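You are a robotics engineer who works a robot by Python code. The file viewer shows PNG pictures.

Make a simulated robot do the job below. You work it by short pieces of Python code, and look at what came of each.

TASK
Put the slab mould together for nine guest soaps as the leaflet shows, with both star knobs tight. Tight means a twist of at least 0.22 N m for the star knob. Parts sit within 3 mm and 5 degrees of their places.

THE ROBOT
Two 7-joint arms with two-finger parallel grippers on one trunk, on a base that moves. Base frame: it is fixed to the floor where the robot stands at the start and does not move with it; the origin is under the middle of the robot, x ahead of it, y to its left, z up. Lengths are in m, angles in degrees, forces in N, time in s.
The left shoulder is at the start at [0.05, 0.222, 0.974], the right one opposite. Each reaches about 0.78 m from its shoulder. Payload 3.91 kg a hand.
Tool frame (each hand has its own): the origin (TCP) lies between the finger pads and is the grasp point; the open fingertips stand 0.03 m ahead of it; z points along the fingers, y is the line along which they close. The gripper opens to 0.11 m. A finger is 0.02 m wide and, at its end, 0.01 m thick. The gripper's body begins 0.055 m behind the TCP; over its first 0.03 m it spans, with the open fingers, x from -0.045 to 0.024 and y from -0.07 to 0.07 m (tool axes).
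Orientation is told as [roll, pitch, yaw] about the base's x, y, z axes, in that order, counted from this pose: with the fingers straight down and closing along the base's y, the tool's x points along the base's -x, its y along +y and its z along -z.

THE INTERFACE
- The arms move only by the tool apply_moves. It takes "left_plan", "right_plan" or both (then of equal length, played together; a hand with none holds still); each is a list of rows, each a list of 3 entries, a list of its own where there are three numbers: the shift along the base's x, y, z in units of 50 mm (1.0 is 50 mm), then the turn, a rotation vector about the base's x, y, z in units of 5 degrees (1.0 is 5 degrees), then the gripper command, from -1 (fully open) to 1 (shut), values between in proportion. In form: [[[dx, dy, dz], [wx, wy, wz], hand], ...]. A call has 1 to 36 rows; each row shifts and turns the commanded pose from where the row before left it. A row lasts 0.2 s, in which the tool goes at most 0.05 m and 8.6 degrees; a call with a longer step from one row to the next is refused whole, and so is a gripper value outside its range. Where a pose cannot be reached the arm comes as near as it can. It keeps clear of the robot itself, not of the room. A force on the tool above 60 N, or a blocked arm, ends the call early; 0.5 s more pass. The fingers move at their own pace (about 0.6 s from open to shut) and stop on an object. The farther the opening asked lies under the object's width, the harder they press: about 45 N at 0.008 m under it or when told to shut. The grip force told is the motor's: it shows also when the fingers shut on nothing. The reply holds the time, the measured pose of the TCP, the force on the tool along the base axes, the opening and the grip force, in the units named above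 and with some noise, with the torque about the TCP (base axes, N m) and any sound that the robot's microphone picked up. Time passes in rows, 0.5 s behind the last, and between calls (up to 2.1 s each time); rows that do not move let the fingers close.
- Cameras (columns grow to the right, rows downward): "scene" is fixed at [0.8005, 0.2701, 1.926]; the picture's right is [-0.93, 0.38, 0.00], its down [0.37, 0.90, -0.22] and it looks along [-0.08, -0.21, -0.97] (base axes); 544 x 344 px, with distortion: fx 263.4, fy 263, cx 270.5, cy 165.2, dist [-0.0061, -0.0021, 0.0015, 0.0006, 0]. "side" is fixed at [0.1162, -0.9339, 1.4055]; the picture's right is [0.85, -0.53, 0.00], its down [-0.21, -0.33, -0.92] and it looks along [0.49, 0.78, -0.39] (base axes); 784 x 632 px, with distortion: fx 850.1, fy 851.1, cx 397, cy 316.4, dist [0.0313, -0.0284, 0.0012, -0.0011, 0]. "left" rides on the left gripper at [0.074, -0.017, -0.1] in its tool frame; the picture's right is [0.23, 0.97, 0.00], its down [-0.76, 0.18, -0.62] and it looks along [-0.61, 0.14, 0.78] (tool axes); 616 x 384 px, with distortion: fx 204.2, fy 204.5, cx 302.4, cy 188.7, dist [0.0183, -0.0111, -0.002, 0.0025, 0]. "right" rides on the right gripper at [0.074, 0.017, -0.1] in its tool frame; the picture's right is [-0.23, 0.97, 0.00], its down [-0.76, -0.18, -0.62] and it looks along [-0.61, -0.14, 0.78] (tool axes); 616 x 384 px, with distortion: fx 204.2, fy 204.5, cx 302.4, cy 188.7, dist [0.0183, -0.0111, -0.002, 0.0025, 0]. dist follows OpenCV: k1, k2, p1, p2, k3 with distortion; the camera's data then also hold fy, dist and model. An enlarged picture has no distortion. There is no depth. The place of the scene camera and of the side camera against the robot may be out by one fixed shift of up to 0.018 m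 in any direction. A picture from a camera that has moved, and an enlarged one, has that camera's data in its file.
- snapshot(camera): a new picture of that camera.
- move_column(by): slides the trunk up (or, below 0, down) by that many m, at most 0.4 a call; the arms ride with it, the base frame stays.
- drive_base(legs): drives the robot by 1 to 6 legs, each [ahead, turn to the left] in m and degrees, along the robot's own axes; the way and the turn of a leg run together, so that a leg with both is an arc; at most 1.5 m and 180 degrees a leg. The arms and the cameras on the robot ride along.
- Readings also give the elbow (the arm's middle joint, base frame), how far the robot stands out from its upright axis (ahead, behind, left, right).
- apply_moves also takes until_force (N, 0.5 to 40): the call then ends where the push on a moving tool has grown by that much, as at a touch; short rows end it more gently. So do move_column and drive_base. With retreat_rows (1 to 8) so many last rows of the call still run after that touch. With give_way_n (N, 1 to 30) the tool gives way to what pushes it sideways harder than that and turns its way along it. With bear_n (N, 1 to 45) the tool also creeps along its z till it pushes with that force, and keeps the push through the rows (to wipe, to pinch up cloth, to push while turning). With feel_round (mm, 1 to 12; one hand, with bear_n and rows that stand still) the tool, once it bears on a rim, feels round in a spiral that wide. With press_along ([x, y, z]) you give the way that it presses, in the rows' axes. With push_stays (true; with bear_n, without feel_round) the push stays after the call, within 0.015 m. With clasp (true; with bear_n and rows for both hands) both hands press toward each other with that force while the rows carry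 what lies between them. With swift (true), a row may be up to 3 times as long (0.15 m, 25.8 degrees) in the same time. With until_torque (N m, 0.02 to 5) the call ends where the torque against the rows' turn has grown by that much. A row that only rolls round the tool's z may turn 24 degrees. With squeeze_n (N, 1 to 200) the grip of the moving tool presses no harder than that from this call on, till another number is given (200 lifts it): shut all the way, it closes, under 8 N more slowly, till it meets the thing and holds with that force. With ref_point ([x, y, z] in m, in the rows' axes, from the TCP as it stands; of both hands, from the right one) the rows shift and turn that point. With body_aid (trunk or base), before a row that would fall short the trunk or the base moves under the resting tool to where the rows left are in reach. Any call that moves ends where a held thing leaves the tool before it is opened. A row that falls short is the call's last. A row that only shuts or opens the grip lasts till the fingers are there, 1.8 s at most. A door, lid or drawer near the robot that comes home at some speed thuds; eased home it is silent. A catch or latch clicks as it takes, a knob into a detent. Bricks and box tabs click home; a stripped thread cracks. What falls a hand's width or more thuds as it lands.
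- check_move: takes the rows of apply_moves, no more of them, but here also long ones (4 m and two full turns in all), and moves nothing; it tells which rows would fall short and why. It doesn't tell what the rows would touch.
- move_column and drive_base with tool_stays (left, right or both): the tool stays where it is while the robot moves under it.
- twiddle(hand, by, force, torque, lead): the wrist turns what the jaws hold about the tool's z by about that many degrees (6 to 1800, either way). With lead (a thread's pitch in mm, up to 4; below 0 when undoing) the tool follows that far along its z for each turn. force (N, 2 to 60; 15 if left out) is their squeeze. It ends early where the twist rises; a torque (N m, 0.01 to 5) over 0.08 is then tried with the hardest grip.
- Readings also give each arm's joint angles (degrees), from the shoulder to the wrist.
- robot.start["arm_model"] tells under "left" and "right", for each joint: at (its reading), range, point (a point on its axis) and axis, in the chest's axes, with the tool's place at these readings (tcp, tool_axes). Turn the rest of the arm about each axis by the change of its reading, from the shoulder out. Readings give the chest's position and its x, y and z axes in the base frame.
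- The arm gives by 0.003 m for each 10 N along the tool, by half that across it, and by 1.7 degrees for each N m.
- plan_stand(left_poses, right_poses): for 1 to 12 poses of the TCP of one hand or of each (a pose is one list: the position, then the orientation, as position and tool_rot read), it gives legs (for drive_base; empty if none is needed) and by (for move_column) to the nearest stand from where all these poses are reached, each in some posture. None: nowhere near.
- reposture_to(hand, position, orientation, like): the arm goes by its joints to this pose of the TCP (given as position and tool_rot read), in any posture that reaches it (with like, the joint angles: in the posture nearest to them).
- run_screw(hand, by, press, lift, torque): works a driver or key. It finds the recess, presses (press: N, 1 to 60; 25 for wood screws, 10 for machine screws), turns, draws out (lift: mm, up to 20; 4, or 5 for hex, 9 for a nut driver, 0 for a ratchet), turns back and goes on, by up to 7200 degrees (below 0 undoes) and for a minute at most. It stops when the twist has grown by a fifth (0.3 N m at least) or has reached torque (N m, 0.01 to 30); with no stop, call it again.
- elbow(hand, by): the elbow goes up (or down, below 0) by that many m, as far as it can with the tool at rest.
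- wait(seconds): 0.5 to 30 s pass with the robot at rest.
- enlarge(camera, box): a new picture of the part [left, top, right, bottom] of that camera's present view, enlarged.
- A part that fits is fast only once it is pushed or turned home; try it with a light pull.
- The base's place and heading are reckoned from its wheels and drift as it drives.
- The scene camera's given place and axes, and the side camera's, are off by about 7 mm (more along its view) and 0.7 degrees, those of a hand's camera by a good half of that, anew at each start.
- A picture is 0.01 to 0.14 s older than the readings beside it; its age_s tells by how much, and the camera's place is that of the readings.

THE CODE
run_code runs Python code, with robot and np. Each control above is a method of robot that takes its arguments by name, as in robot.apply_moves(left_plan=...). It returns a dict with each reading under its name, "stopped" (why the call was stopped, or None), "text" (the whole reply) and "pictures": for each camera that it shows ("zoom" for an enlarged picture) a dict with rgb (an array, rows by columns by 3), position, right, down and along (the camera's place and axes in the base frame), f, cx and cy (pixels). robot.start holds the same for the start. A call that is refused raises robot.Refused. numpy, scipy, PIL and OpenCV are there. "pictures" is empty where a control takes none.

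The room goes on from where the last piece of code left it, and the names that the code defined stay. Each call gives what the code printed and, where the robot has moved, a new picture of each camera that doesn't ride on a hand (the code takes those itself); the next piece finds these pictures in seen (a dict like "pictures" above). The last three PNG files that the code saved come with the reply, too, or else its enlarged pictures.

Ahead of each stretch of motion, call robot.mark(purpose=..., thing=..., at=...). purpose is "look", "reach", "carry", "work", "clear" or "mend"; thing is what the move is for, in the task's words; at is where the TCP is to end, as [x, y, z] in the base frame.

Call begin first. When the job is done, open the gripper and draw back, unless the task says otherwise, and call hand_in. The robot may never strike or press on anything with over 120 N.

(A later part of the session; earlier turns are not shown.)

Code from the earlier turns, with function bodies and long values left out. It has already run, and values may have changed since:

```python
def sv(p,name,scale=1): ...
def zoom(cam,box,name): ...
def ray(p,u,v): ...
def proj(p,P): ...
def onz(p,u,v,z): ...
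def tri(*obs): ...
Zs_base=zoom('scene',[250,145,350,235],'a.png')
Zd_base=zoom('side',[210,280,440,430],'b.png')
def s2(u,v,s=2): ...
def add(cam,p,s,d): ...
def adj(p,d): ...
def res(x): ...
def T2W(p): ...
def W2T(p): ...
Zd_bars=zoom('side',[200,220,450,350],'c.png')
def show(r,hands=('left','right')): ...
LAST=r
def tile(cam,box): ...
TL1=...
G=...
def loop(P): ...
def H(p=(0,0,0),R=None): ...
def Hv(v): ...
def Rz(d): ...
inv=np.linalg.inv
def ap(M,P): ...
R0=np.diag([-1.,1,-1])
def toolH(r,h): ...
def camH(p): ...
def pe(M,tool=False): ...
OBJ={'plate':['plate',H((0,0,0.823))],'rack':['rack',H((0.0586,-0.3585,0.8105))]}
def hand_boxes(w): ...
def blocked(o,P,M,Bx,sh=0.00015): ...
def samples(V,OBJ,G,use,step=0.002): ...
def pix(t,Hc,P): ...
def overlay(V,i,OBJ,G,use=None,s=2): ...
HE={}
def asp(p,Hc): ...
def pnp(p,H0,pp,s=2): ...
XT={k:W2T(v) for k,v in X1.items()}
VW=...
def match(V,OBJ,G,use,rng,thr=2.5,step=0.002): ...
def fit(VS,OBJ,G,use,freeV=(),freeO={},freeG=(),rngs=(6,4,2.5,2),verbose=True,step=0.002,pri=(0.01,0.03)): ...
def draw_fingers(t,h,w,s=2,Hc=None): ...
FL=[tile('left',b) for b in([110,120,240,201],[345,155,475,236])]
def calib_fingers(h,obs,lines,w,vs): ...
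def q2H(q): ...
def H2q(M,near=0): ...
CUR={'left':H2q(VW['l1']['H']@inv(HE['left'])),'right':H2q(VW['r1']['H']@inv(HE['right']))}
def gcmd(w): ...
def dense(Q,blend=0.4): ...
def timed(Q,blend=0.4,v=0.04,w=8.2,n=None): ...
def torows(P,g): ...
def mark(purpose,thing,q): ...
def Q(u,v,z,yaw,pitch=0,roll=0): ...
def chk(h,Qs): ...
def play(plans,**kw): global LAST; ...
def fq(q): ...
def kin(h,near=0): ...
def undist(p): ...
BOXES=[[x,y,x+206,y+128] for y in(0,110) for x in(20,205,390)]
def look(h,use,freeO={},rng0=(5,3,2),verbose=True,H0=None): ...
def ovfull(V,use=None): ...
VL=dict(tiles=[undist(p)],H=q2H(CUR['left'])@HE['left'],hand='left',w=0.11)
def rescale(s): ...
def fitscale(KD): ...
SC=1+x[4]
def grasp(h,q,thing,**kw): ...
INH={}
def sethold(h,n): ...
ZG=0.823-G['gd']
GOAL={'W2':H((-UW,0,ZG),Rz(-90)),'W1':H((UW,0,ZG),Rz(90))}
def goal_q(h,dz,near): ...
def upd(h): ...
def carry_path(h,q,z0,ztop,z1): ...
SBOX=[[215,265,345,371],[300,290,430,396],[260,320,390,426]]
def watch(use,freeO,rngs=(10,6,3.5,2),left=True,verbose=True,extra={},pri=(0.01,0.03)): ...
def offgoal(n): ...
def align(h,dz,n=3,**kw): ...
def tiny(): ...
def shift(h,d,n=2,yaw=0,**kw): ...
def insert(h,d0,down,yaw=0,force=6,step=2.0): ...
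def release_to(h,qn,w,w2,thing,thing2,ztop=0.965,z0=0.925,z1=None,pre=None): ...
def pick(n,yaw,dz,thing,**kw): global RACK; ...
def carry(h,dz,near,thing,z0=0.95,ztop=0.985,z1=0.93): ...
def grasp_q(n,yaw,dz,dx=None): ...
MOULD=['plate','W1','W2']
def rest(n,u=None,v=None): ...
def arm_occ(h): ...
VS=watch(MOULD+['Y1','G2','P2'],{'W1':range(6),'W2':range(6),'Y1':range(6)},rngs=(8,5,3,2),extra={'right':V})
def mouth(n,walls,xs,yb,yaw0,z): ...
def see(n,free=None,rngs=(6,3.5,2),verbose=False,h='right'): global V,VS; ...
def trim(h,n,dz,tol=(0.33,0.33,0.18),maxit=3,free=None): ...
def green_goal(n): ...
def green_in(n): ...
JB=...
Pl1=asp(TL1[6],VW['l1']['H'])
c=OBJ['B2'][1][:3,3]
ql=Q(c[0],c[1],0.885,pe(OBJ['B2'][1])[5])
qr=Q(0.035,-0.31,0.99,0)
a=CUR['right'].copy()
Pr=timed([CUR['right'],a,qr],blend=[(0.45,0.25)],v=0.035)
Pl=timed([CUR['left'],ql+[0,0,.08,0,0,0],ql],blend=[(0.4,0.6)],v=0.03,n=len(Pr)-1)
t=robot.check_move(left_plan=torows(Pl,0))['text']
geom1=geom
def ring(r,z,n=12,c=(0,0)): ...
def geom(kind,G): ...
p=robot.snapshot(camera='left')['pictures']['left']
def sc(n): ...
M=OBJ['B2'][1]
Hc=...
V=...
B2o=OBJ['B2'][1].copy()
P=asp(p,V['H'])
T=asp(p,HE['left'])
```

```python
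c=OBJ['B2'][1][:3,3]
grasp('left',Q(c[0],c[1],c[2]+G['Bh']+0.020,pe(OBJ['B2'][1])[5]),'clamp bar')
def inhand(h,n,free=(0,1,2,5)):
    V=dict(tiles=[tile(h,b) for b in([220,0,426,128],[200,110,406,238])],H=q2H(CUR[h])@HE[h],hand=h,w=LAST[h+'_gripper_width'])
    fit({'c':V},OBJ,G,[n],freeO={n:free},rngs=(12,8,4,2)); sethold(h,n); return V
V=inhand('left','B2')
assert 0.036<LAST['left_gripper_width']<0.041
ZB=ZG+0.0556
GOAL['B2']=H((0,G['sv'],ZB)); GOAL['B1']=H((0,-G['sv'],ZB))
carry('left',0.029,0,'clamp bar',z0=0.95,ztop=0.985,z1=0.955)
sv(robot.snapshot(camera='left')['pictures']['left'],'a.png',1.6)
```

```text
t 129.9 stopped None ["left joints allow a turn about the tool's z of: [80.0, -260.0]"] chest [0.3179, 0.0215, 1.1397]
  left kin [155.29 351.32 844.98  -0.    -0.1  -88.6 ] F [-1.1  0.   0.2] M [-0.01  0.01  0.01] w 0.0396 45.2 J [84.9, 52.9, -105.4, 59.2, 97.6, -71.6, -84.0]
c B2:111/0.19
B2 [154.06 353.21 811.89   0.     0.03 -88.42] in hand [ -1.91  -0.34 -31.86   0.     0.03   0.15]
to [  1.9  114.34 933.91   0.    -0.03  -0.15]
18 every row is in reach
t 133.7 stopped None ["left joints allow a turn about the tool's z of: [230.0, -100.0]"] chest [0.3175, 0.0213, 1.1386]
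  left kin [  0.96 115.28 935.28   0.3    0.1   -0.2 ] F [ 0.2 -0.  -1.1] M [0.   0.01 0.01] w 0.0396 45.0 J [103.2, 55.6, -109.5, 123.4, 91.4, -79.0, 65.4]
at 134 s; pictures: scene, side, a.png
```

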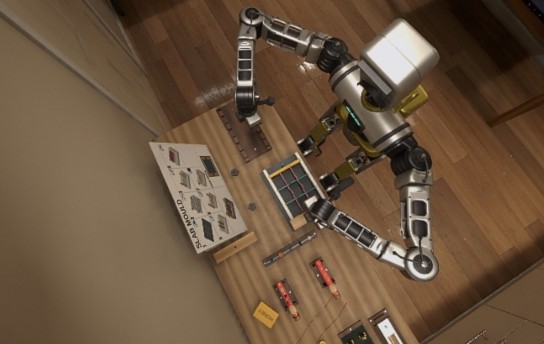

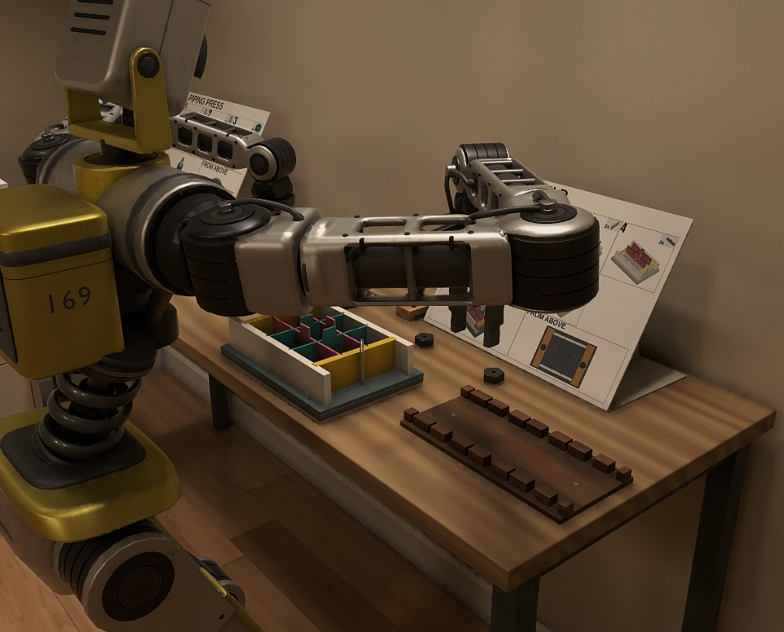

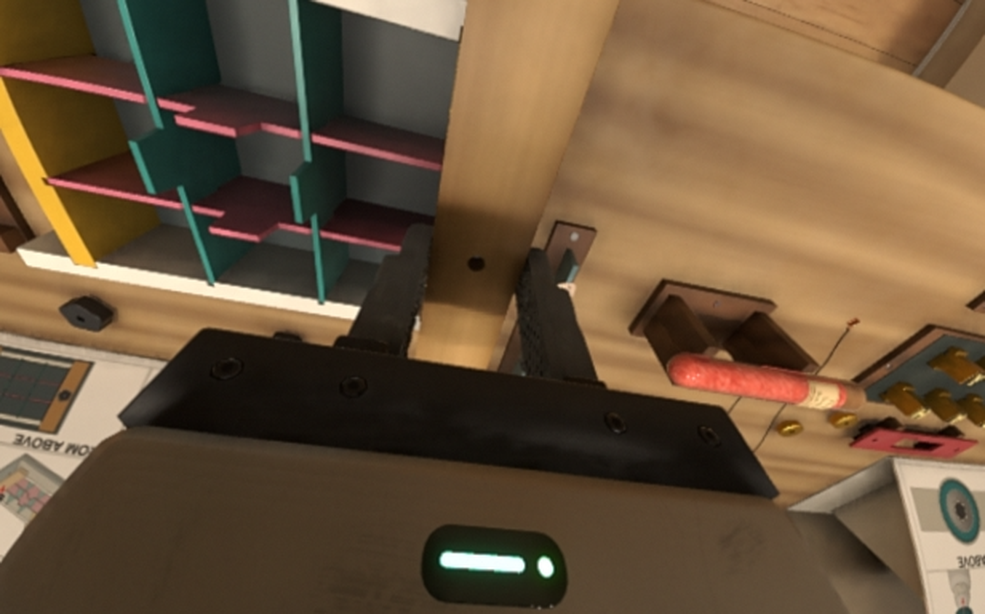

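```python
def see(n,free=None,rngs=(6,3.5,2),verbose=False,h='left'):
    global VS,V
    use=MOULD+[n]
    V=dict(tiles=[tile(h,b) for b in BOXES],H=q2H(CUR[h])@HE[h],hand=h,w=LAST[h+'_gripper_width'])
    V['full']=undist(robot.snapshot(camera=h)['pictures'][h]); Vc=dict(V,tiles=[V['full']])
    fit({'c':Vc},OBJ,G,MOULD,freeV=['c'],rngs=(4,2.5),verbose=False); V['H']=Vc['H']
    fit({'c':V},OBJ,G,MOULD,freeV=['c'],rngs=(4,),verbose=False)
    OBJ[n][1]=V['H']@inv(HE[h])@INH[h][1]
    VS=watch(use,{**(free or {}),n:range(6)},rngs=rngs,extra={h:V},verbose=verbose,left=False)
    CUR[h]=H2q(V['H']@inv(HE[h]),CUR[h][5]); INH[h]=(n,inv(q2H(CUR[h]))@OBJ[n][1]); print(' in hand',pe(H((0,0,0),R0)@INH[h][1]),'tcp',fq(CUR[h]))
see('B2',free={k:range(6) for k in MOULD[1:]},rngs=(8,5,3,2),verbose=True)
sv(overlay(VS['scene'],1,OBJ,G,s=2),'a.png'); sv(overlay(V,4,OBJ,G,s=1.5),'b.png')
```

```text
side plate:753/0.16 W1:304/0.24 W2:556/0.15 Y1:294/0.07 Y2:53/0.08 P2:243/0.14 P1:472/0.13 G1:174/0.06 G2:393/0.06
scene plate:238/0.34 W1:284/0.15 W2:239/0.10 Y1:140/0.10 P2:241/0.13 P1:205/0.10 G1:43/0.18 G2:276/0.18 B2:22/0.03
left plate:59/0.29 W1:240/0.24 W2:10/0.30 Y1:95/0.15 Y2:4/0.29 P2:304/0.06 P1:241/0.12 G1:286/0.15 G2:211/0.10 B2:77/0.37
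W1 [ 76.74  -0.71 817.8   -0.66  -0.06  90.1 ] off goal [ 0.25 -0.71  0.35  0.06 -0.66  0.1 ]
W2 [-77.09  -0.25 817.55  -0.09  -0.04 -90.04] off goal [-0.59 -0.25  0.09 -0.04  0.09 -0.04]
Y1 [  0.11 -99.01 817.48   0.17   0.04  -0.06] off goal [ 0.11 -0.04  0.02  0.17  0.04 -0.06]
Y2 [  0.12  99.31 817.49  -0.51   0.13 179.79] off goal [ 0.12  0.34  0.04  0.51 -0.13 -0.21]
P2 [ 24.59  -0.5  823.6   -0.11   0.07  89.98] off goal [ 0.6  -0.5   0.1  -0.07 -0.11 -0.02]
P1 [-23.47  -0.23 823.6    0.05  -0.05 -89.96] off goal [ 0.52 -0.23  0.1  -0.05 -0.05  0.04]
G1 [  0.22  31.14 823.59   0.06   0.01  -0.23] off goal [ 0.05 -0.36  0.09  0.06  0.01  0.01]
G2 [  0.16 -31.65 823.57  -0.    -0.01  -0.2 ] off goal [ 0.03  0.02  0.07 -0.   -0.01  0.12]
B2 [ -1.33 115.01 901.7    0.99  -0.08  -0.12] off goal [-1.33  1.01 28.64  0.99 -0.08 -0.12]
 in hand [ -2.01  -0.2  -31.47   0.97  -0.25   0.19] tcp [  0.78 115.18 933.16   0.02   0.17  -0.31]
at 134 s; pictures: a.png, b.png
```

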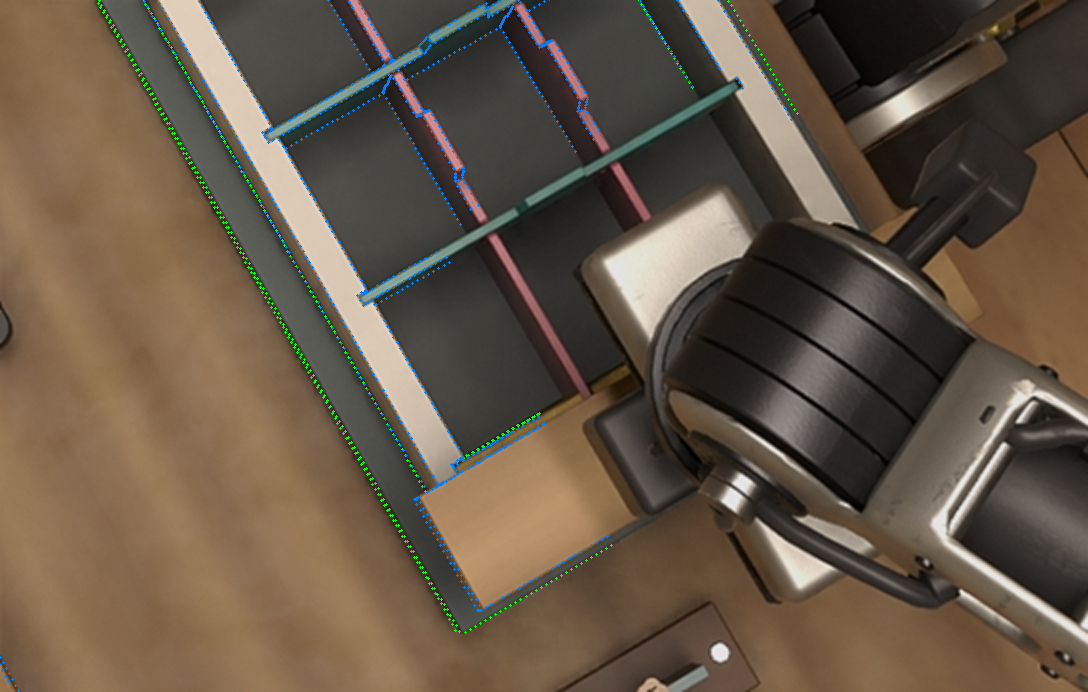

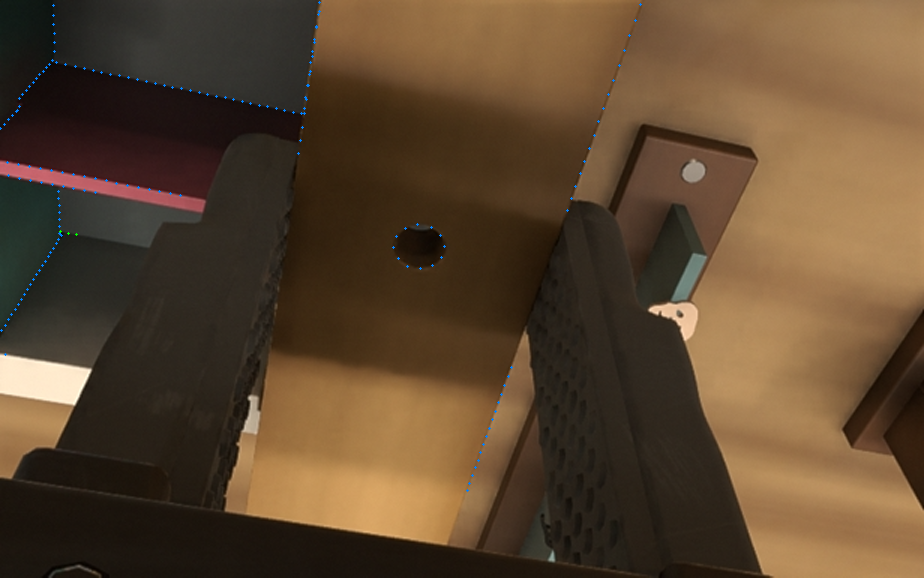

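```python
r=insert('left',[1.0,-0.8,-1.5],28.64-1.5+0.5,yaw=0.1,force=4,step=3)
see('B2',free={k:range(6) for k in('W1','W2')},rngs=(8,5,3,2),verbose=True)
sv(V['tiles'][4],'b.png',1.5); sv(VS['scene']['tiles'][1],'a.png',1.5)
```

```text
t 136.3 stopped stopped in row 10 (left hand): the force on the tool changed by as much as was asked; the commanded pose now lies on the row's line, as far along as the tool got ["left joints allow a turn about the tool's z of: [230.0, -100.0]", "stopped in row 10 (left hand): the force on the tool changed by as much as was asked; the commanded pose now lies on the row's line, as far along as the tool got"] chest [0.3173, 0.0212, 1.1385]
  left kin [  3.57 115.93 910.48   0.3    0.1   -0.2 ] F [-0.  -0.1  0.2] M [ 0.02 -0.01 -0.01] w 0.0396 45.1 J [99.9, 54.9, -110.8, 122.4, 87.9, -76.6, 65.7]
side plate:753/0.16 W1:304/0.19 W2:527/0.14 Y1:291/0.07 Y2:46/0.13 P2:242/0.14 P1:470/0.13 G1:168/0.06 G2:393/0.06 B2:26/0.07
scene plate:254/0.35 W1:284/0.12 W2:262/0.10 Y1:140/0.10 P2:245/0.14 P1:211/0.09 G1:44/0.19 G2:276/0.18 B2:23/0.03
left plate:47/0.35 W1:72/0.36 W2:16/0.18 Y1:24/0.18 Y2:36/0.40 P2:205/0.07 P1:219/0.17 G1:244/0.15 G2:198/0.09 B2:96/0.36
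W1 [ 76.65  -0.85 817.76  -0.59   0.    90.09] off goal [ 0.16 -0.85  0.3  -0.   -0.59  0.09]
W2 [-77.03  -0.19 817.61  -0.48  -0.02 -90.02] off goal [-0.54 -0.19  0.15 -0.02  0.48 -0.02]
B2 [  1.08 114.59 878.22  -0.01  -0.29  -0.26] off goal [ 1.08  0.59  5.17 -0.01 -0.29 -0.26]
 in hand [ -1.32  -0.36 -31.4   -0.04  -0.44   0.11] tcp [  2.49 114.92 909.62   0.03   0.15  -0.37]
at 136 s; pictures: scene, side, b.png, a.png
```

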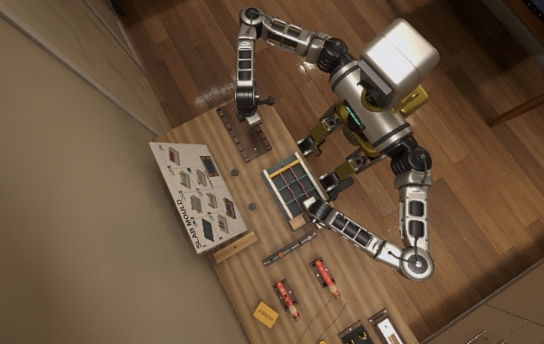

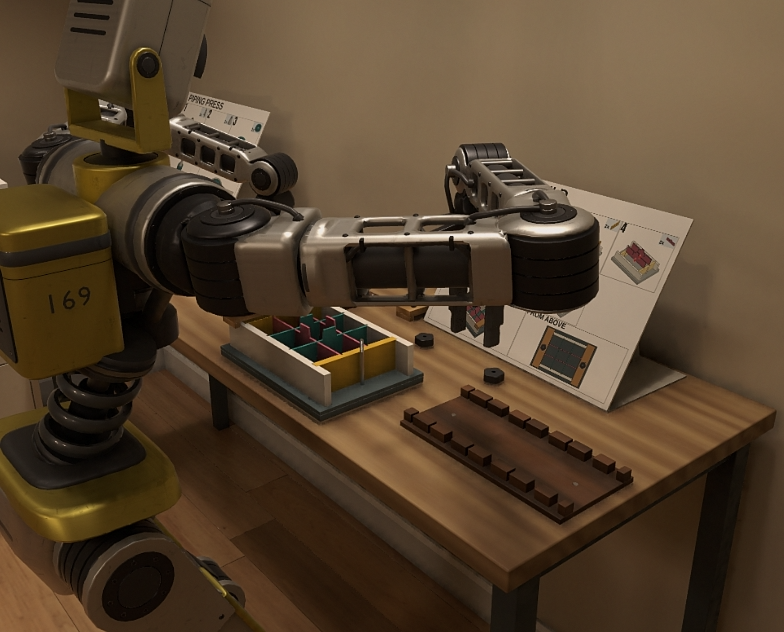

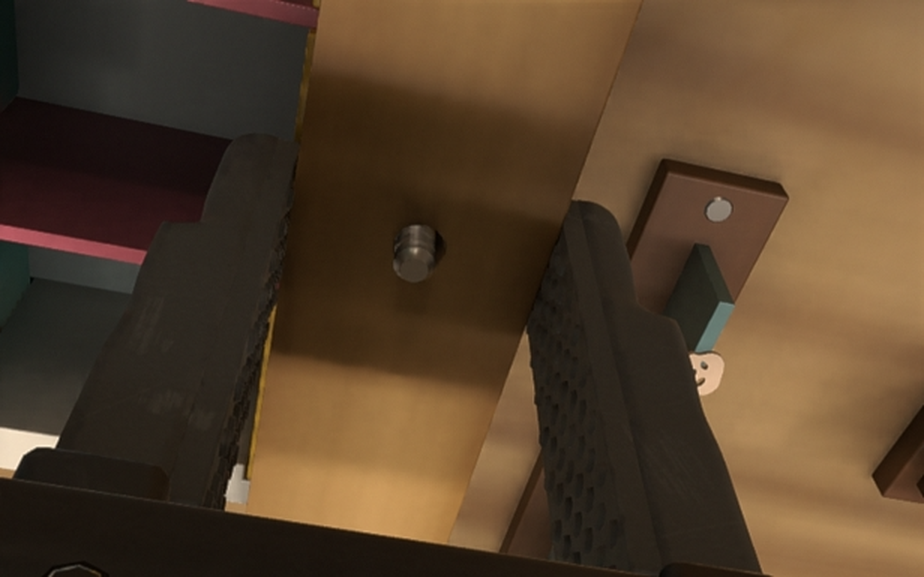

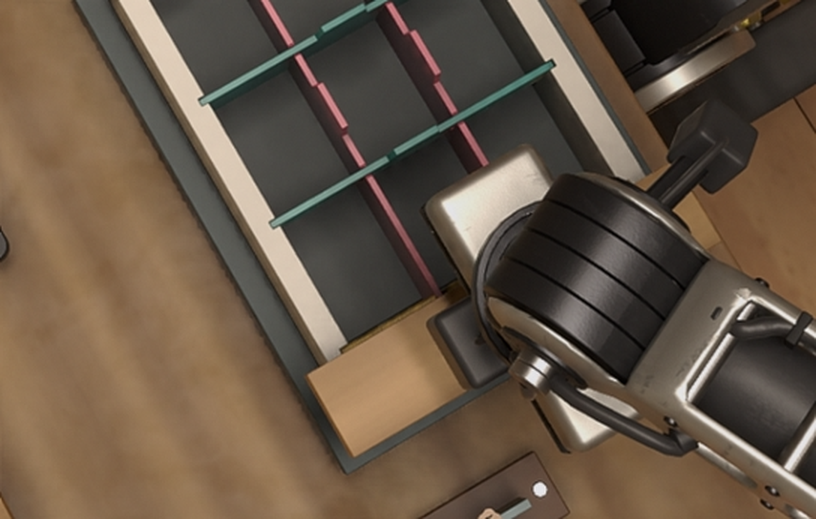

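```python
r=insert('left',[-1.1,-0.5,0],5.9,yaw=0.2,force=6,step=2)
see('B2',free={k:range(6) for k in('W1','W2')},rngs=(8,5,3,2))
sv(tile('side',[215,295,305,368]),'b.png',0.8)
```

```text
t 137.5 stopped None ["left joints allow a turn about the tool's z of: [230.0, -100.0]"] chest [0.3173, 0.0211, 1.1386]
  left kin [  1.84 114.35 906.48   0.2   -0.1    0.3 ] F [ 1.  -0.4  1.6] M [-0.05  0.03  0.01] w 0.0396 44.6 J [99.3, 54.9, -111.0, 122.7, 87.1, -76.1, 66.6]
W1 [ 76.58  -0.9  817.76  -0.56   0.01  90.09] off goal [ 0.09 -0.9   0.3  -0.01 -0.56  0.09]
W2 [-77.14  -0.23 817.59  -0.14  -0.01 -90.  ] off goal [-0.65 -0.23  0.14 -0.01  0.14 -0.  ]
B2 [  0.11 114.06 873.95   0.38  -0.27   0.31] off goal [ 0.11  0.06  0.89  0.38 -0.27  0.31]
 in hand [ -1.42  -0.26 -31.61   0.42  -0.22   0.19] tcp [  1.5  114.35 905.56  -0.04  -0.05   0.12]
at 138 s; pictures: scene, side, b.png
```

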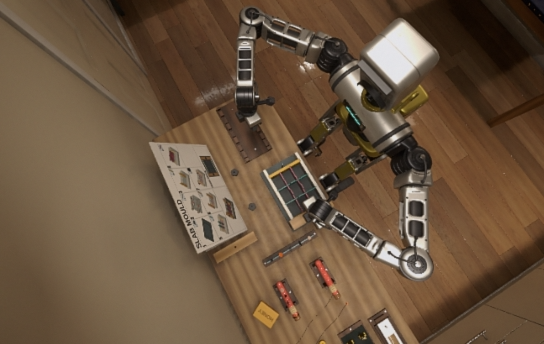

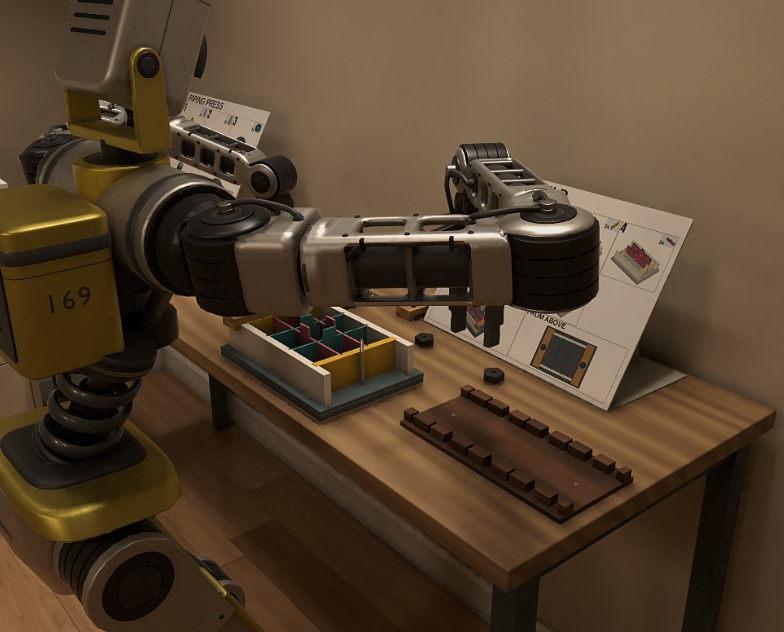

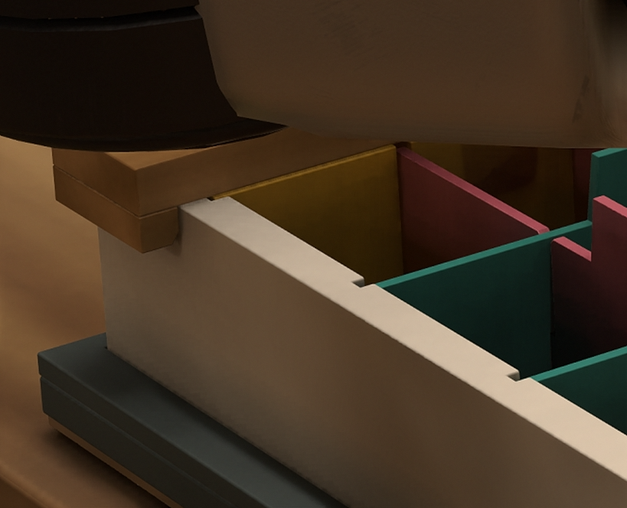

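```python
M=OBJ['B1'][1]; tip=ap(M,[-0.080,0,G['Bh']-0.0092]); zt=np.array([np.sin(np.radians(8)),0,-np.cos(np.radians(8))])
qg=Q(*(tip-0.03*zt),pe(M)[5],-8); qp=qg.copy(); qp[:3]-=0.042*zt; print(fq(qg),fq(qp))
print(chk('left',[CUR['left']+[0,0,.06,0,0,0],qp,qg,qp+[0,0,.1,0,0,0],Q(-.0845,-.114,.98,0,-8),Q(-.0845,-.114,.905,0,-8)]))
release_to('left',qp,0.052,0.052,'clamp bar','second clamp bar',z0=0.942,ztop=0.965,z1=0.905)
MOULD.append('B2')
sv(robot.snapshot(camera='left')['pictures']['left'],'a.png',1.6); sv(tile('right',[456,120,616,220]),'b.png',1.3)
```

```text
[247.9   76.74 843.69   0.    -8.    -0.21] [242.06  76.74 885.28   0.    -8.    -0.21]
every row is in reach
t 138.1 stopped None ["left joints allow a turn about the tool's z of: [230.0, -100.0]"] chest [0.3174, 0.0212, 1.1385]
  left kin [  2.05 114.42 904.28   0.2   -0.1    0.3 ] F [0.1 0.7 0.1] M [-0.   -0.02 -0.01] w 0.0523 0.0 J [99.1, 54.9, -111.0, 122.7, 86.9, -76.0, 66.6]
t 141.0 stopped None ["left joints allow a turn about the tool's z of: [200.0, -140.0]"] chest [0.3173, 0.0212, 1.1389]
  left kin [242.87  76.71 886.08   0.1   -7.7   -0.1 ] F [-0.3  0.2 -0.9] M [ 0.02 -0.01 -0.02] w 0.0523 0.1 J [88.7, 20.8, -103.7, 56.2, 92.4, -71.2, 35.1]
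at 141 s; pictures: scene, side, a.png, b.png
```

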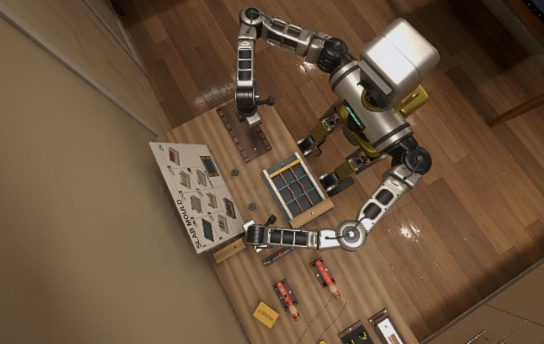

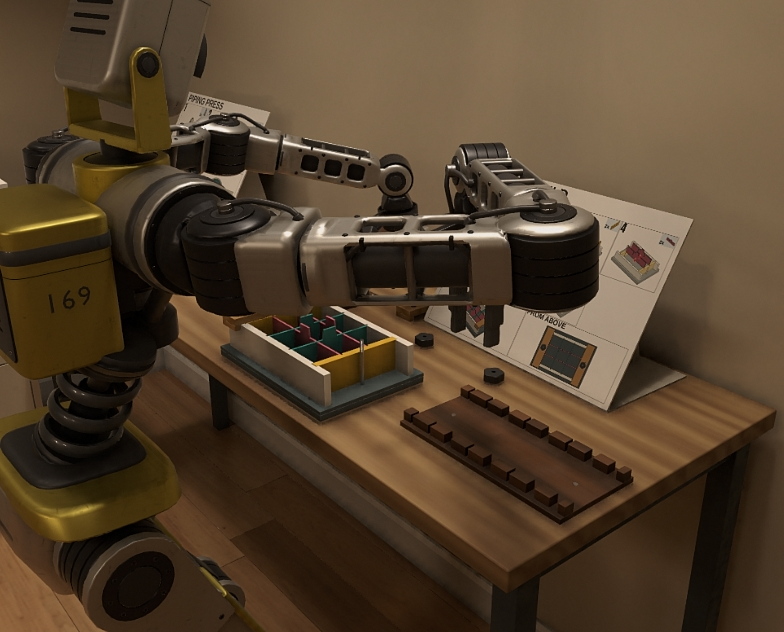

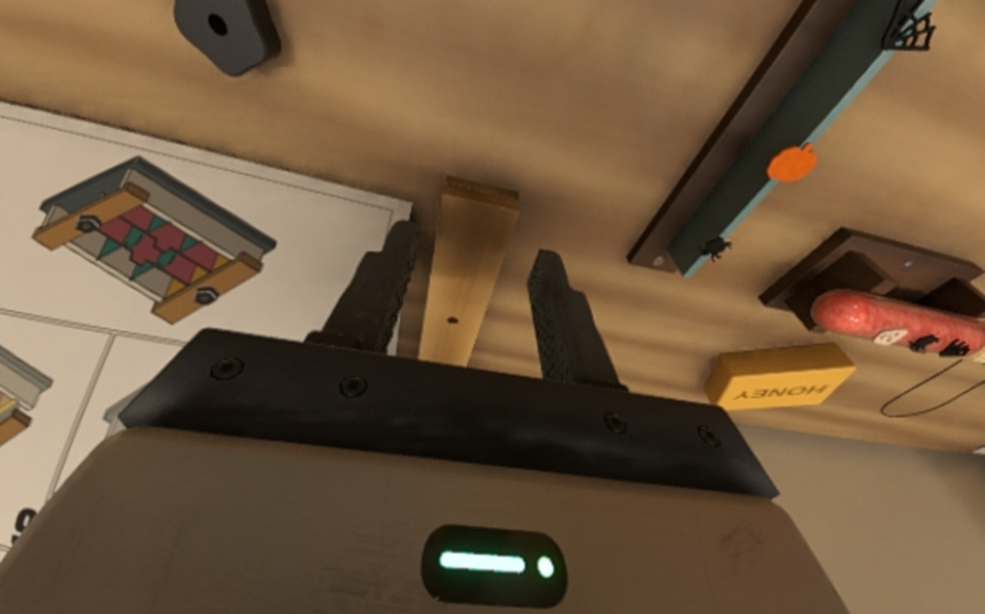

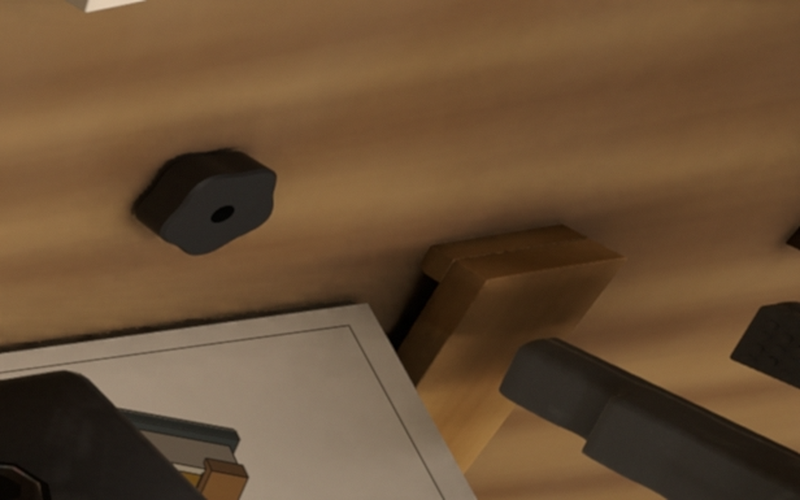

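```python
CUR['left']=kin('left',0); B1o=OBJ['B1'][1].copy()
V=inhand('left','B1'); INH.pop('left'); print(pe(B1o))
p=robot.snapshot(camera='left')['pictures']['left']
VR=look('right',MOULD)
t=tile('right',[456,120,616,220])
print('leaflet corner',tri((asp(p,V['H']),*s2(412,203,1.6)),(asp(t,VR['H']),*s2(368,304,1.3)),(asp(JB['side']['tiles'][0],VW['side']['H']),*s2(754,447,1.5))))
o,d=ray(asp(JB['side']['tiles'][0],VW['side']['H']),*s2(948,2,1.5)); print('edge up',o+d*(0.041-o[1])/d[1])
sv(overlay(V,1,OBJ,G,['B1'],s=1.5),'a.png')
```

```text
c B1:217/0.15
B1 [331.37  76.06 814.44   0.     0.    -0.03] in hand [ 78.1   -0.64 -82.86  -0.09   7.7    0.06]
[332.07  76.44 811.46   0.     0.    -0.21]
c plate:207/0.23 W1:238/0.25 Y1:68/0.09 P2:56/0.15 G2:53/0.16
vis [  34.   -309.59  990.8    -0.13   -0.05    0.26] minus expected [-1.    0.41  0.8  -0.13 -0.05  0.26]
leaflet corner (array([0.2564, 0.0397, 0.8084]), [0.0004197797880404435, 0.0005557402682908931, 0.0006151651198823362])
edge up [0.3076 0.041  0.8905]
at 141 s; pictures: a.png
```

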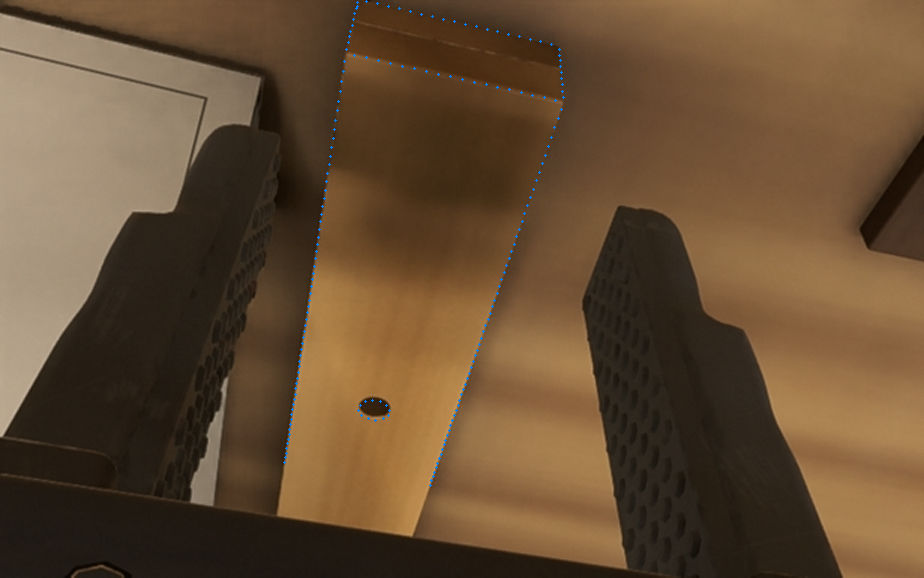

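```python
OBJ['B1'][1][2,3]=0.8133; OBJ['B1'][1][0,3]=0.3318
M=OBJ['B1'][1]; tip=ap(M,[-0.082,0,G['Bh']-0.0092]); qg=Q(*(tip-0.03*zt),pe(M)[5],-7.7,0.1)
mark('reach','second clamp bar',qg)
P=timed([CUR['left'],qg],v=0.012)
r=play({'left':(P,gcmd(0.047))},until_force=5)
assert not r['stopped']
play({'left':(np.array([CUR['left']]*2),1.0)})
V=inhand('left','B1')
sv(tile('right',[456,120,616,220]),'b.png',1.3); sv(overlay(V,1,OBJ,G,['B1'],s=1.3),'a.png')
```

```text
t 143.0 stopped None ["left joints allow a turn about the tool's z of: [200.0, -140.0]"] chest [0.3174, 0.0212, 1.1385]
  left kin [244.35  77.21 845.98   0.1   -7.7   -0.1 ] F [ 1.   0.4 -0.6] M [ 0.03  0.01 -0.01] w 0.0477 0.1 J [84.8, 18.7, -105.5, 52.1, 92.3, -67.1, 33.6]
t 143.6 stopped None ["left joints allow a turn about the tool's z of: [200.0, -140.0]"] chest [0.3174, 0.0212, 1.1385]
  left kin [244.37  77.31 846.08   0.1   -7.7   -0.1 ] F [1.1 0.6 0. ] M [-0.04 -0.04  0.01] w 0.0391 45.0 J [84.9, 18.7, -105.5, 52.1, 92.3, -67.1, 33.7]
c B1:54/0.16
B1 [332.61  75.88 813.49   0.     0.     0.03] in hand [ 81.91  -0.25 -43.4   -0.09   7.7    0.05]
at 144 s; pictures: scene, side, b.png, a.png
```

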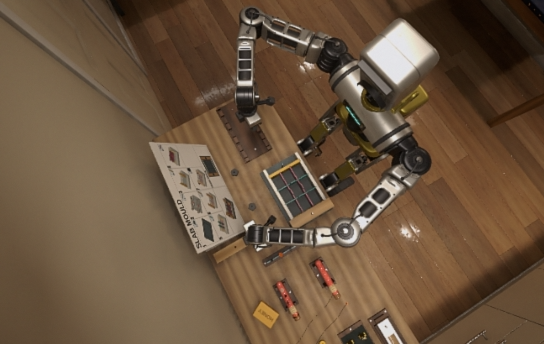

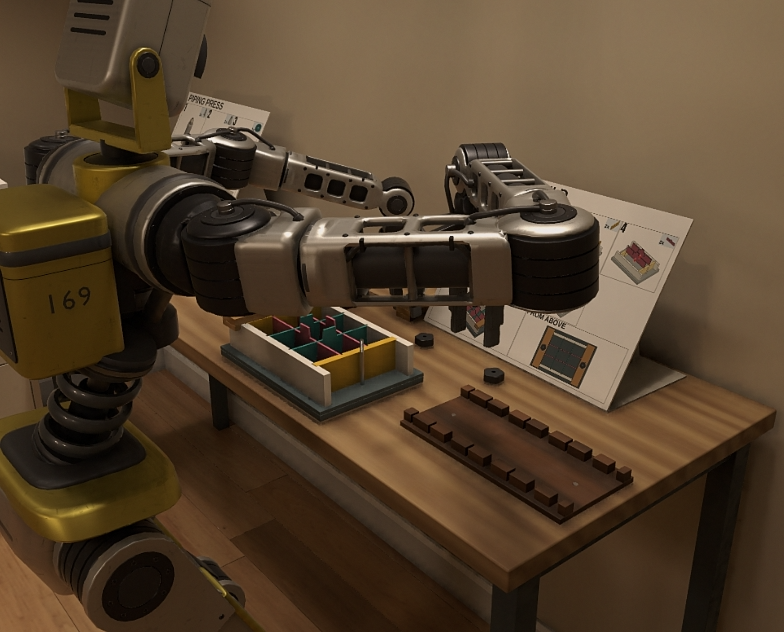

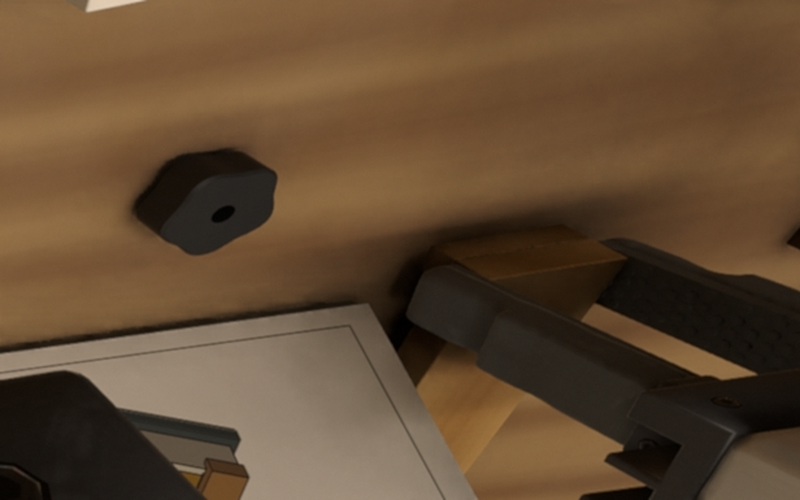

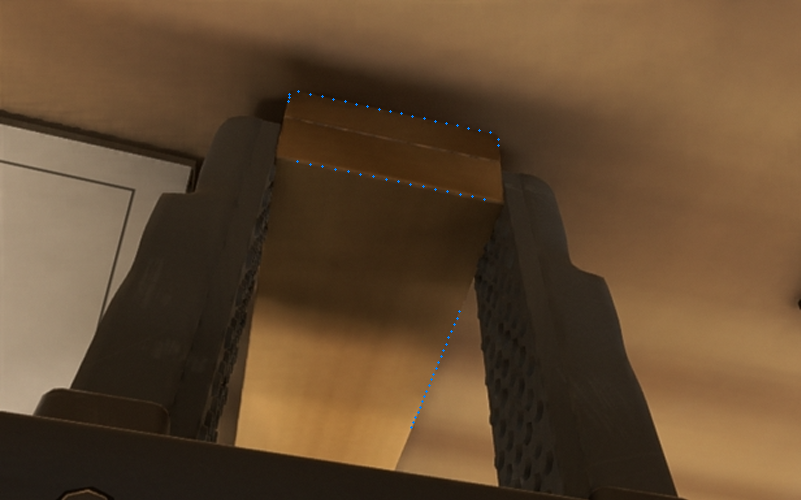

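```python
q=goal_q('left',0.032,0); print(fq(q)); c=CUR['left']
def at(u,v,z): return np.r_[u,v,z,c[3:]]
P=timed([c,at(0.240,0.0775,0.885),at(0.17,0.079,0.99),at(0.06,0.076,0.99),at(q[0],q[1],0.99),q],blend=[(0.5,0.4),(0.4,0.4),(0.4,0.25),(0.2,0.6)],v=0.03)
t=robot.check_move(left_plan=torows(P,1))['text']; print(len(P),t); assert 'every' in t
mark('carry','second clamp bar',goal_q('left',0,0))
play({'left':(P,1)}); upd('left')
sv(robot.snapshot(camera='left')['pictures']['left'],'a.png',1.4); sv(tile('side',[290,290,420,396]),'b.png'); sv(tile('right',[430,0,616,116]),'c.png',1.3)
```

```text
[ -86.98 -113.73  937.09    0.1    -7.7    -0.06]
21 every row is in reach
t 148.1 stopped None ["left joints allow a turn about the tool's z of: [280.0, -60.0]"] chest [0.3174, 0.0212, 1.1384]
  left kin [ -87.02 -114.41  934.38    0.1    -7.6    -0.1 ] F [0.2 0.3 0.7] M [-0.03  0.03  0.02] w 0.0391 45.1 J [103.9, 6.7, -104.3, 123.7, 87.7, -75.1, 115.6]
at 148 s; pictures: scene, side, a.png, b.png, c.png
```

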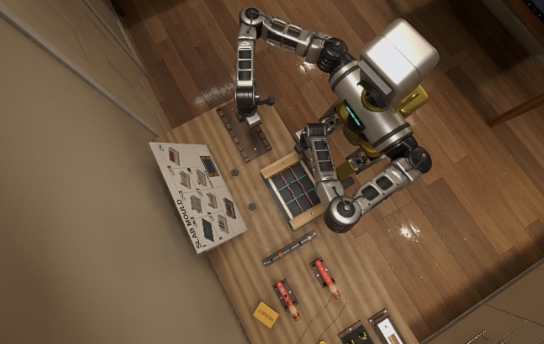

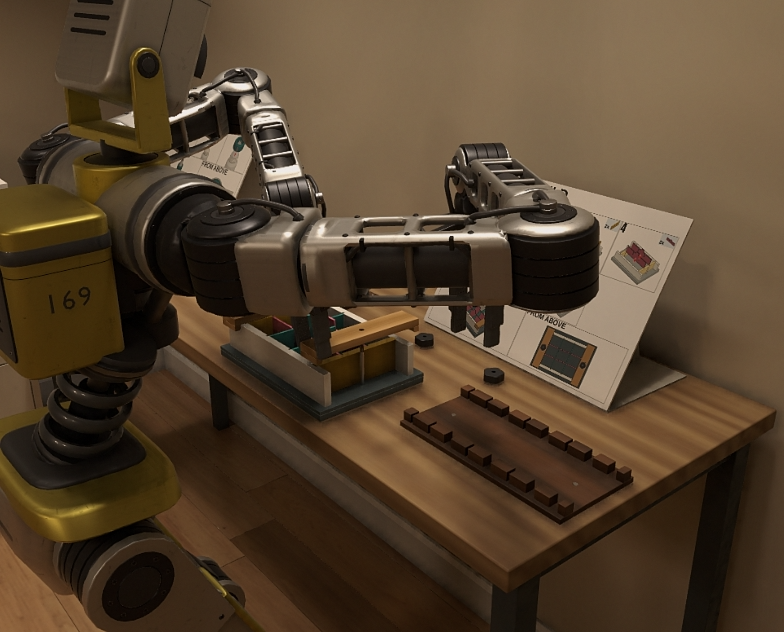

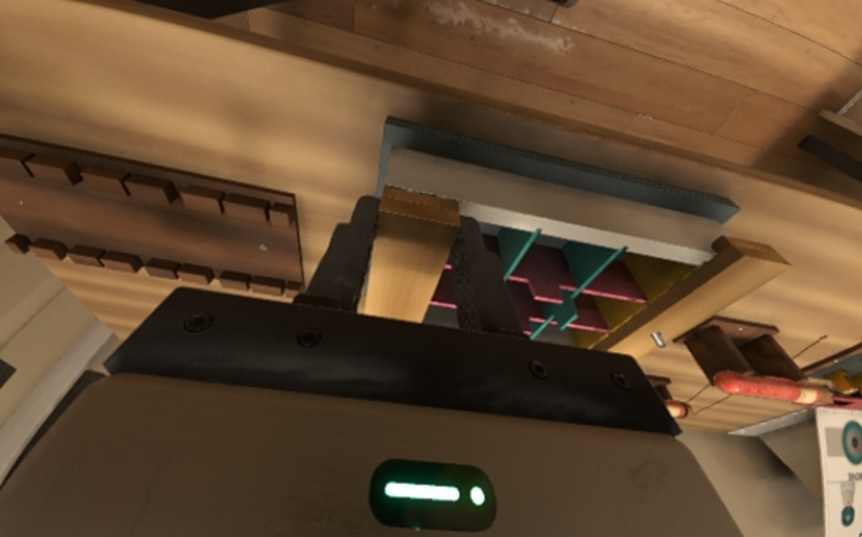

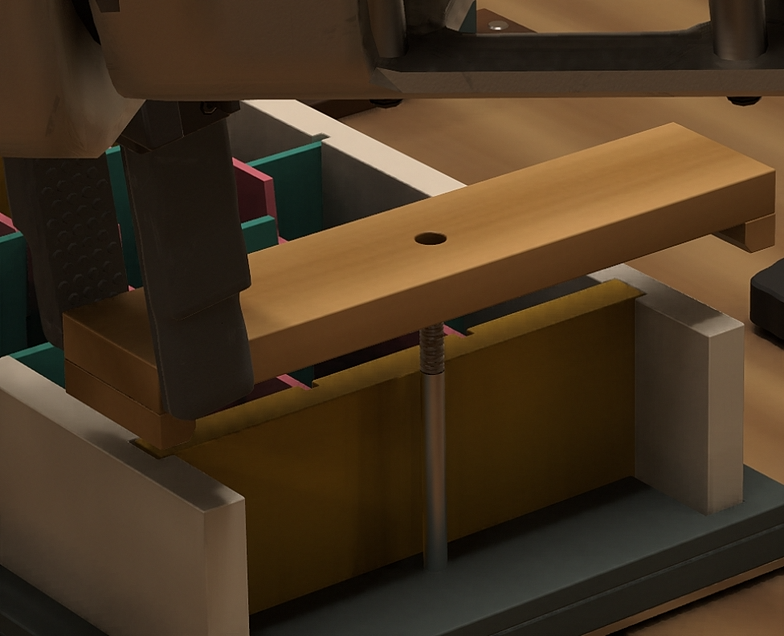

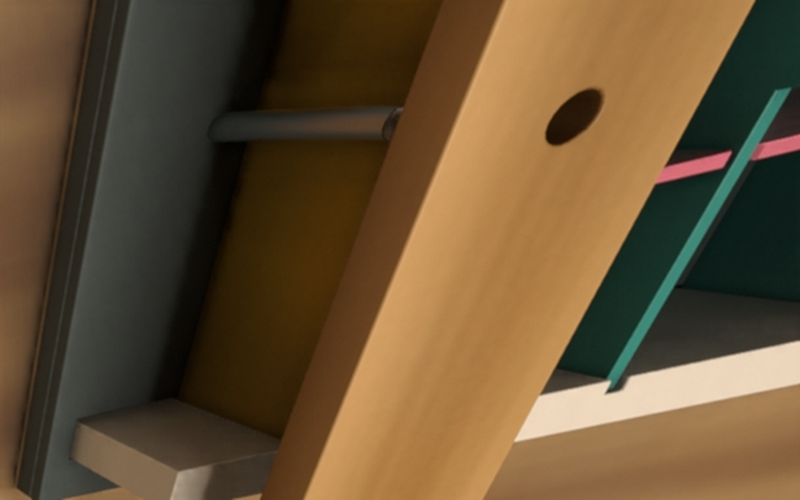

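```python
def see2(n,h,free={},rngs=(8,5,3,2),verbose=False):
    global VS
    occL=arm_occ('left'); occR=arm_occ('right')
    VS={'side':dict(tiles=[tile('side',b) for b in SBOX],H=VW['side']['H'],occ=occL+[(M,B*[0.8,0.8,1]) for M,B in occR]),
        'scene':dict(tiles=[tile('scene',[250,140,340,197]),tile('scene',[255,180,345,237])],H=VW['scene']['H'],occ=occL+occR)}
    for k in('left','right'):
        Vc=dict(tiles=[undist(robot.snapshot(camera=k)['pictures'][k])],H=q2H(CUR[k])@HE[k],hand=k,w=LAST[k+'_gripper_width'],occ=occL if k=='right' else occR)
        fit({'c':Vc},OBJ,G,MOULD,freeV=['c'],rngs=(4,2.5),verbose=False)
        VS[k]=dict(Vc,full=Vc['tiles'][0],tiles=[tile(k,b) for b in (BOXES if k==h else OBOX[k])])
        fit({'c':VS[k]},OBJ,G,MOULD,freeV=['c'],rngs=(4,),verbose=False)
    if n: OBJ[n][1]=VS[h]['H']@inv(HE[h])@INH[h][1]
    fo={**free,**({n:range(6)} if n else {})}
    fit(VS,OBJ,G,MOULD+([n] if n else []),freeV=['left','right'],freeO=fo,rngs=rngs,verbose=verbose)
    for k in('left','right'): CUR[k]=H2q(VS[k]['H']@inv(HE[k]),CUR[k][5])
    for m in fo: print(m,pe(OBJ[m][1]),'off goal',offgoal(m))
    if n: INH[h]=(n,inv(q2H(CUR[h]))@OBJ[n][1]); print(' in hand',pe(H((0,0,0),R0)@INH[h][1]),'tcp',fq(CUR[h]))
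OBOX={'right':[[430,0,616,116],[430,60,616,176]]}
OBJ['B2'][1]=H((0.0001,0.114,ZB+0.0002),Rz(0.2))
see2('B1','left',free={k:range(6) for k in('W1','W2','B2')},rngs=(10,6,3.5,2),verbose=True)
sv(overlay(VS['side'],1,OBJ,G,s=1.3),'a.png')
```

```text
side plate:747/0.17 W1:194/0.23 W2:480/0.26 Y1:269/0.23 Y2:50/0.25 P2:24/0.20 P1:80/0.09 G1:82/0.07 G2:27/0.10 B2:78/0.36 B1:498/0.10
scene plate:131/0.20 W1:232/0.15 W2:118/0.20 Y1:74/0.22 Y2:1/0.11 P2:317/0.25 P1:313/0.15 G1:244/0.21 G2:277/0.20 B2:42/0.04 B1:232/0.26
left plate:610/0.38 W1:2/0.57 W2:236/0.22 Y2:80/0.20 P2:73/0.30 P1:153/0.15 G1:144/0.18 G2:33/0.29 B2:185/0.13 B1:56/0.31
right plate:284/0.22 W1:291/0.23 P2:19/0.24 G1:14/0.15 G2:72/0.18 B1:251/0.19
W1 [ 76.04  -1.17 817.78   0.03  -0.03  90.06] off goal [-0.46 -1.17  0.32  0.03  0.03  0.06]
W2 [-77.06  -0.2  817.48  -0.13  -0.13 -90.07] off goal [-0.57 -0.2   0.02 -0.13  0.13 -0.07]
B2 [  0.11 114.17 873.72   0.27  -0.14   0.2 ] off goal [ 0.11  0.17  0.67  0.27 -0.14  0.2 ]
B1 [  -0.02 -114.06  900.9     0.67    0.3     0.01] off goal [-0.02 -0.06 27.84  0.67  0.3   0.01]
 in hand [ 81.91   0.   -43.61   0.82   7.86   0.2 ] tcp [ -86.95 -113.71  933.35   -0.12   -7.56   -0.17]
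at 148 s; pictures: a.png
```

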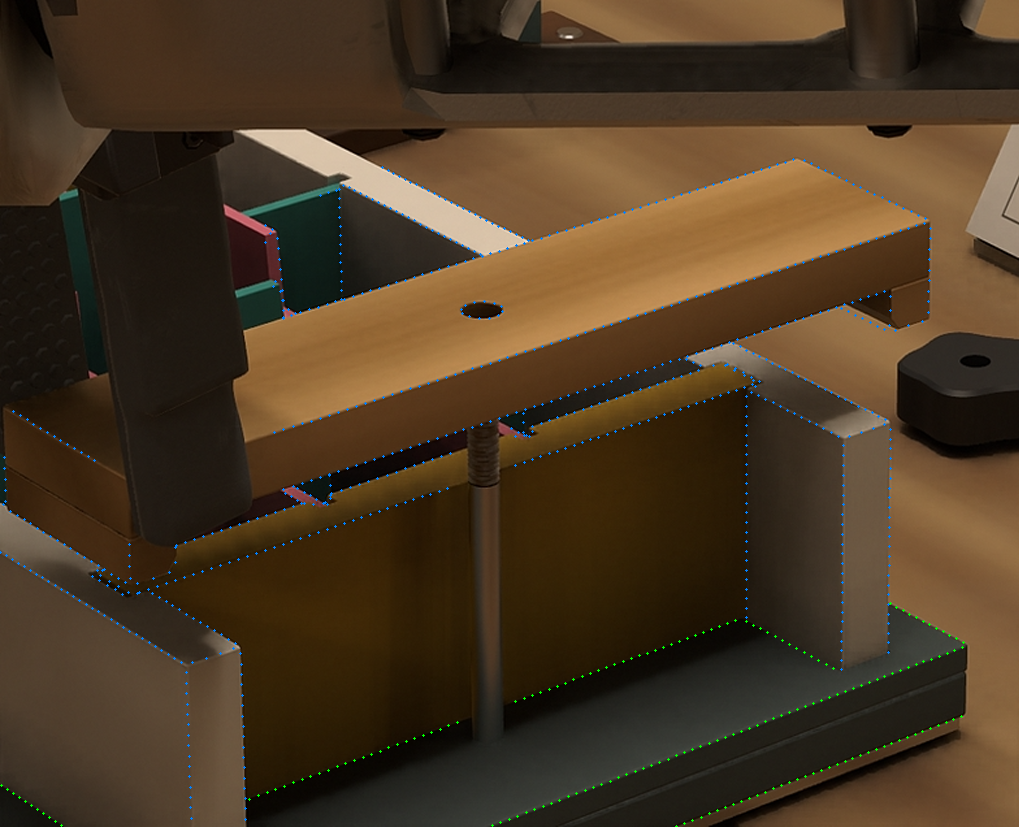

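```python
r=insert('left',[-0.3,0,-1.5],27.84-1.5,force=3,step=3)
see2('B1','left',free={k:range(6) for k in('W1','W2')})
sv(VS['side']['tiles'][1],'a.png')
```

```text
t 150.7 stopped None ["left joints allow a turn about the tool's z of: [290.0, -50.0]"] chest [0.3177, 0.0212, 1.1384]
  left kin [ -87.77 -113.29  908.68    0.     -7.9    -0.  ] F [ 2.5 -0.9 -0.4] M [-0.02 -0.01 -0.04] w 0.0391 44.8 J [101.0, 5.5, -107.9, 123.3, 82.8, -73.5, 117.4]
W1 [ 75.81  -1.29 817.64   0.13   0.19  89.99] off goal [-0.68 -1.29  0.19 -0.19  0.13 -0.01]
W2 [-77.02  -0.18 817.52  -0.01  -0.06 -90.07] off goal [-0.53 -0.18  0.07 -0.06  0.01 -0.07]
B1 [  -0.83 -114.33  874.73    0.63    0.1    -0.05] off goal [-0.83 -0.33  1.68  0.63  0.1  -0.05]
 in hand [ 81.77  -0.1  -43.62   0.76   7.92   0.14] tcp [ -87.77 -113.89  906.83   -0.12   -7.82   -0.17]
at 151 s; pictures: scene, side, a.png
```

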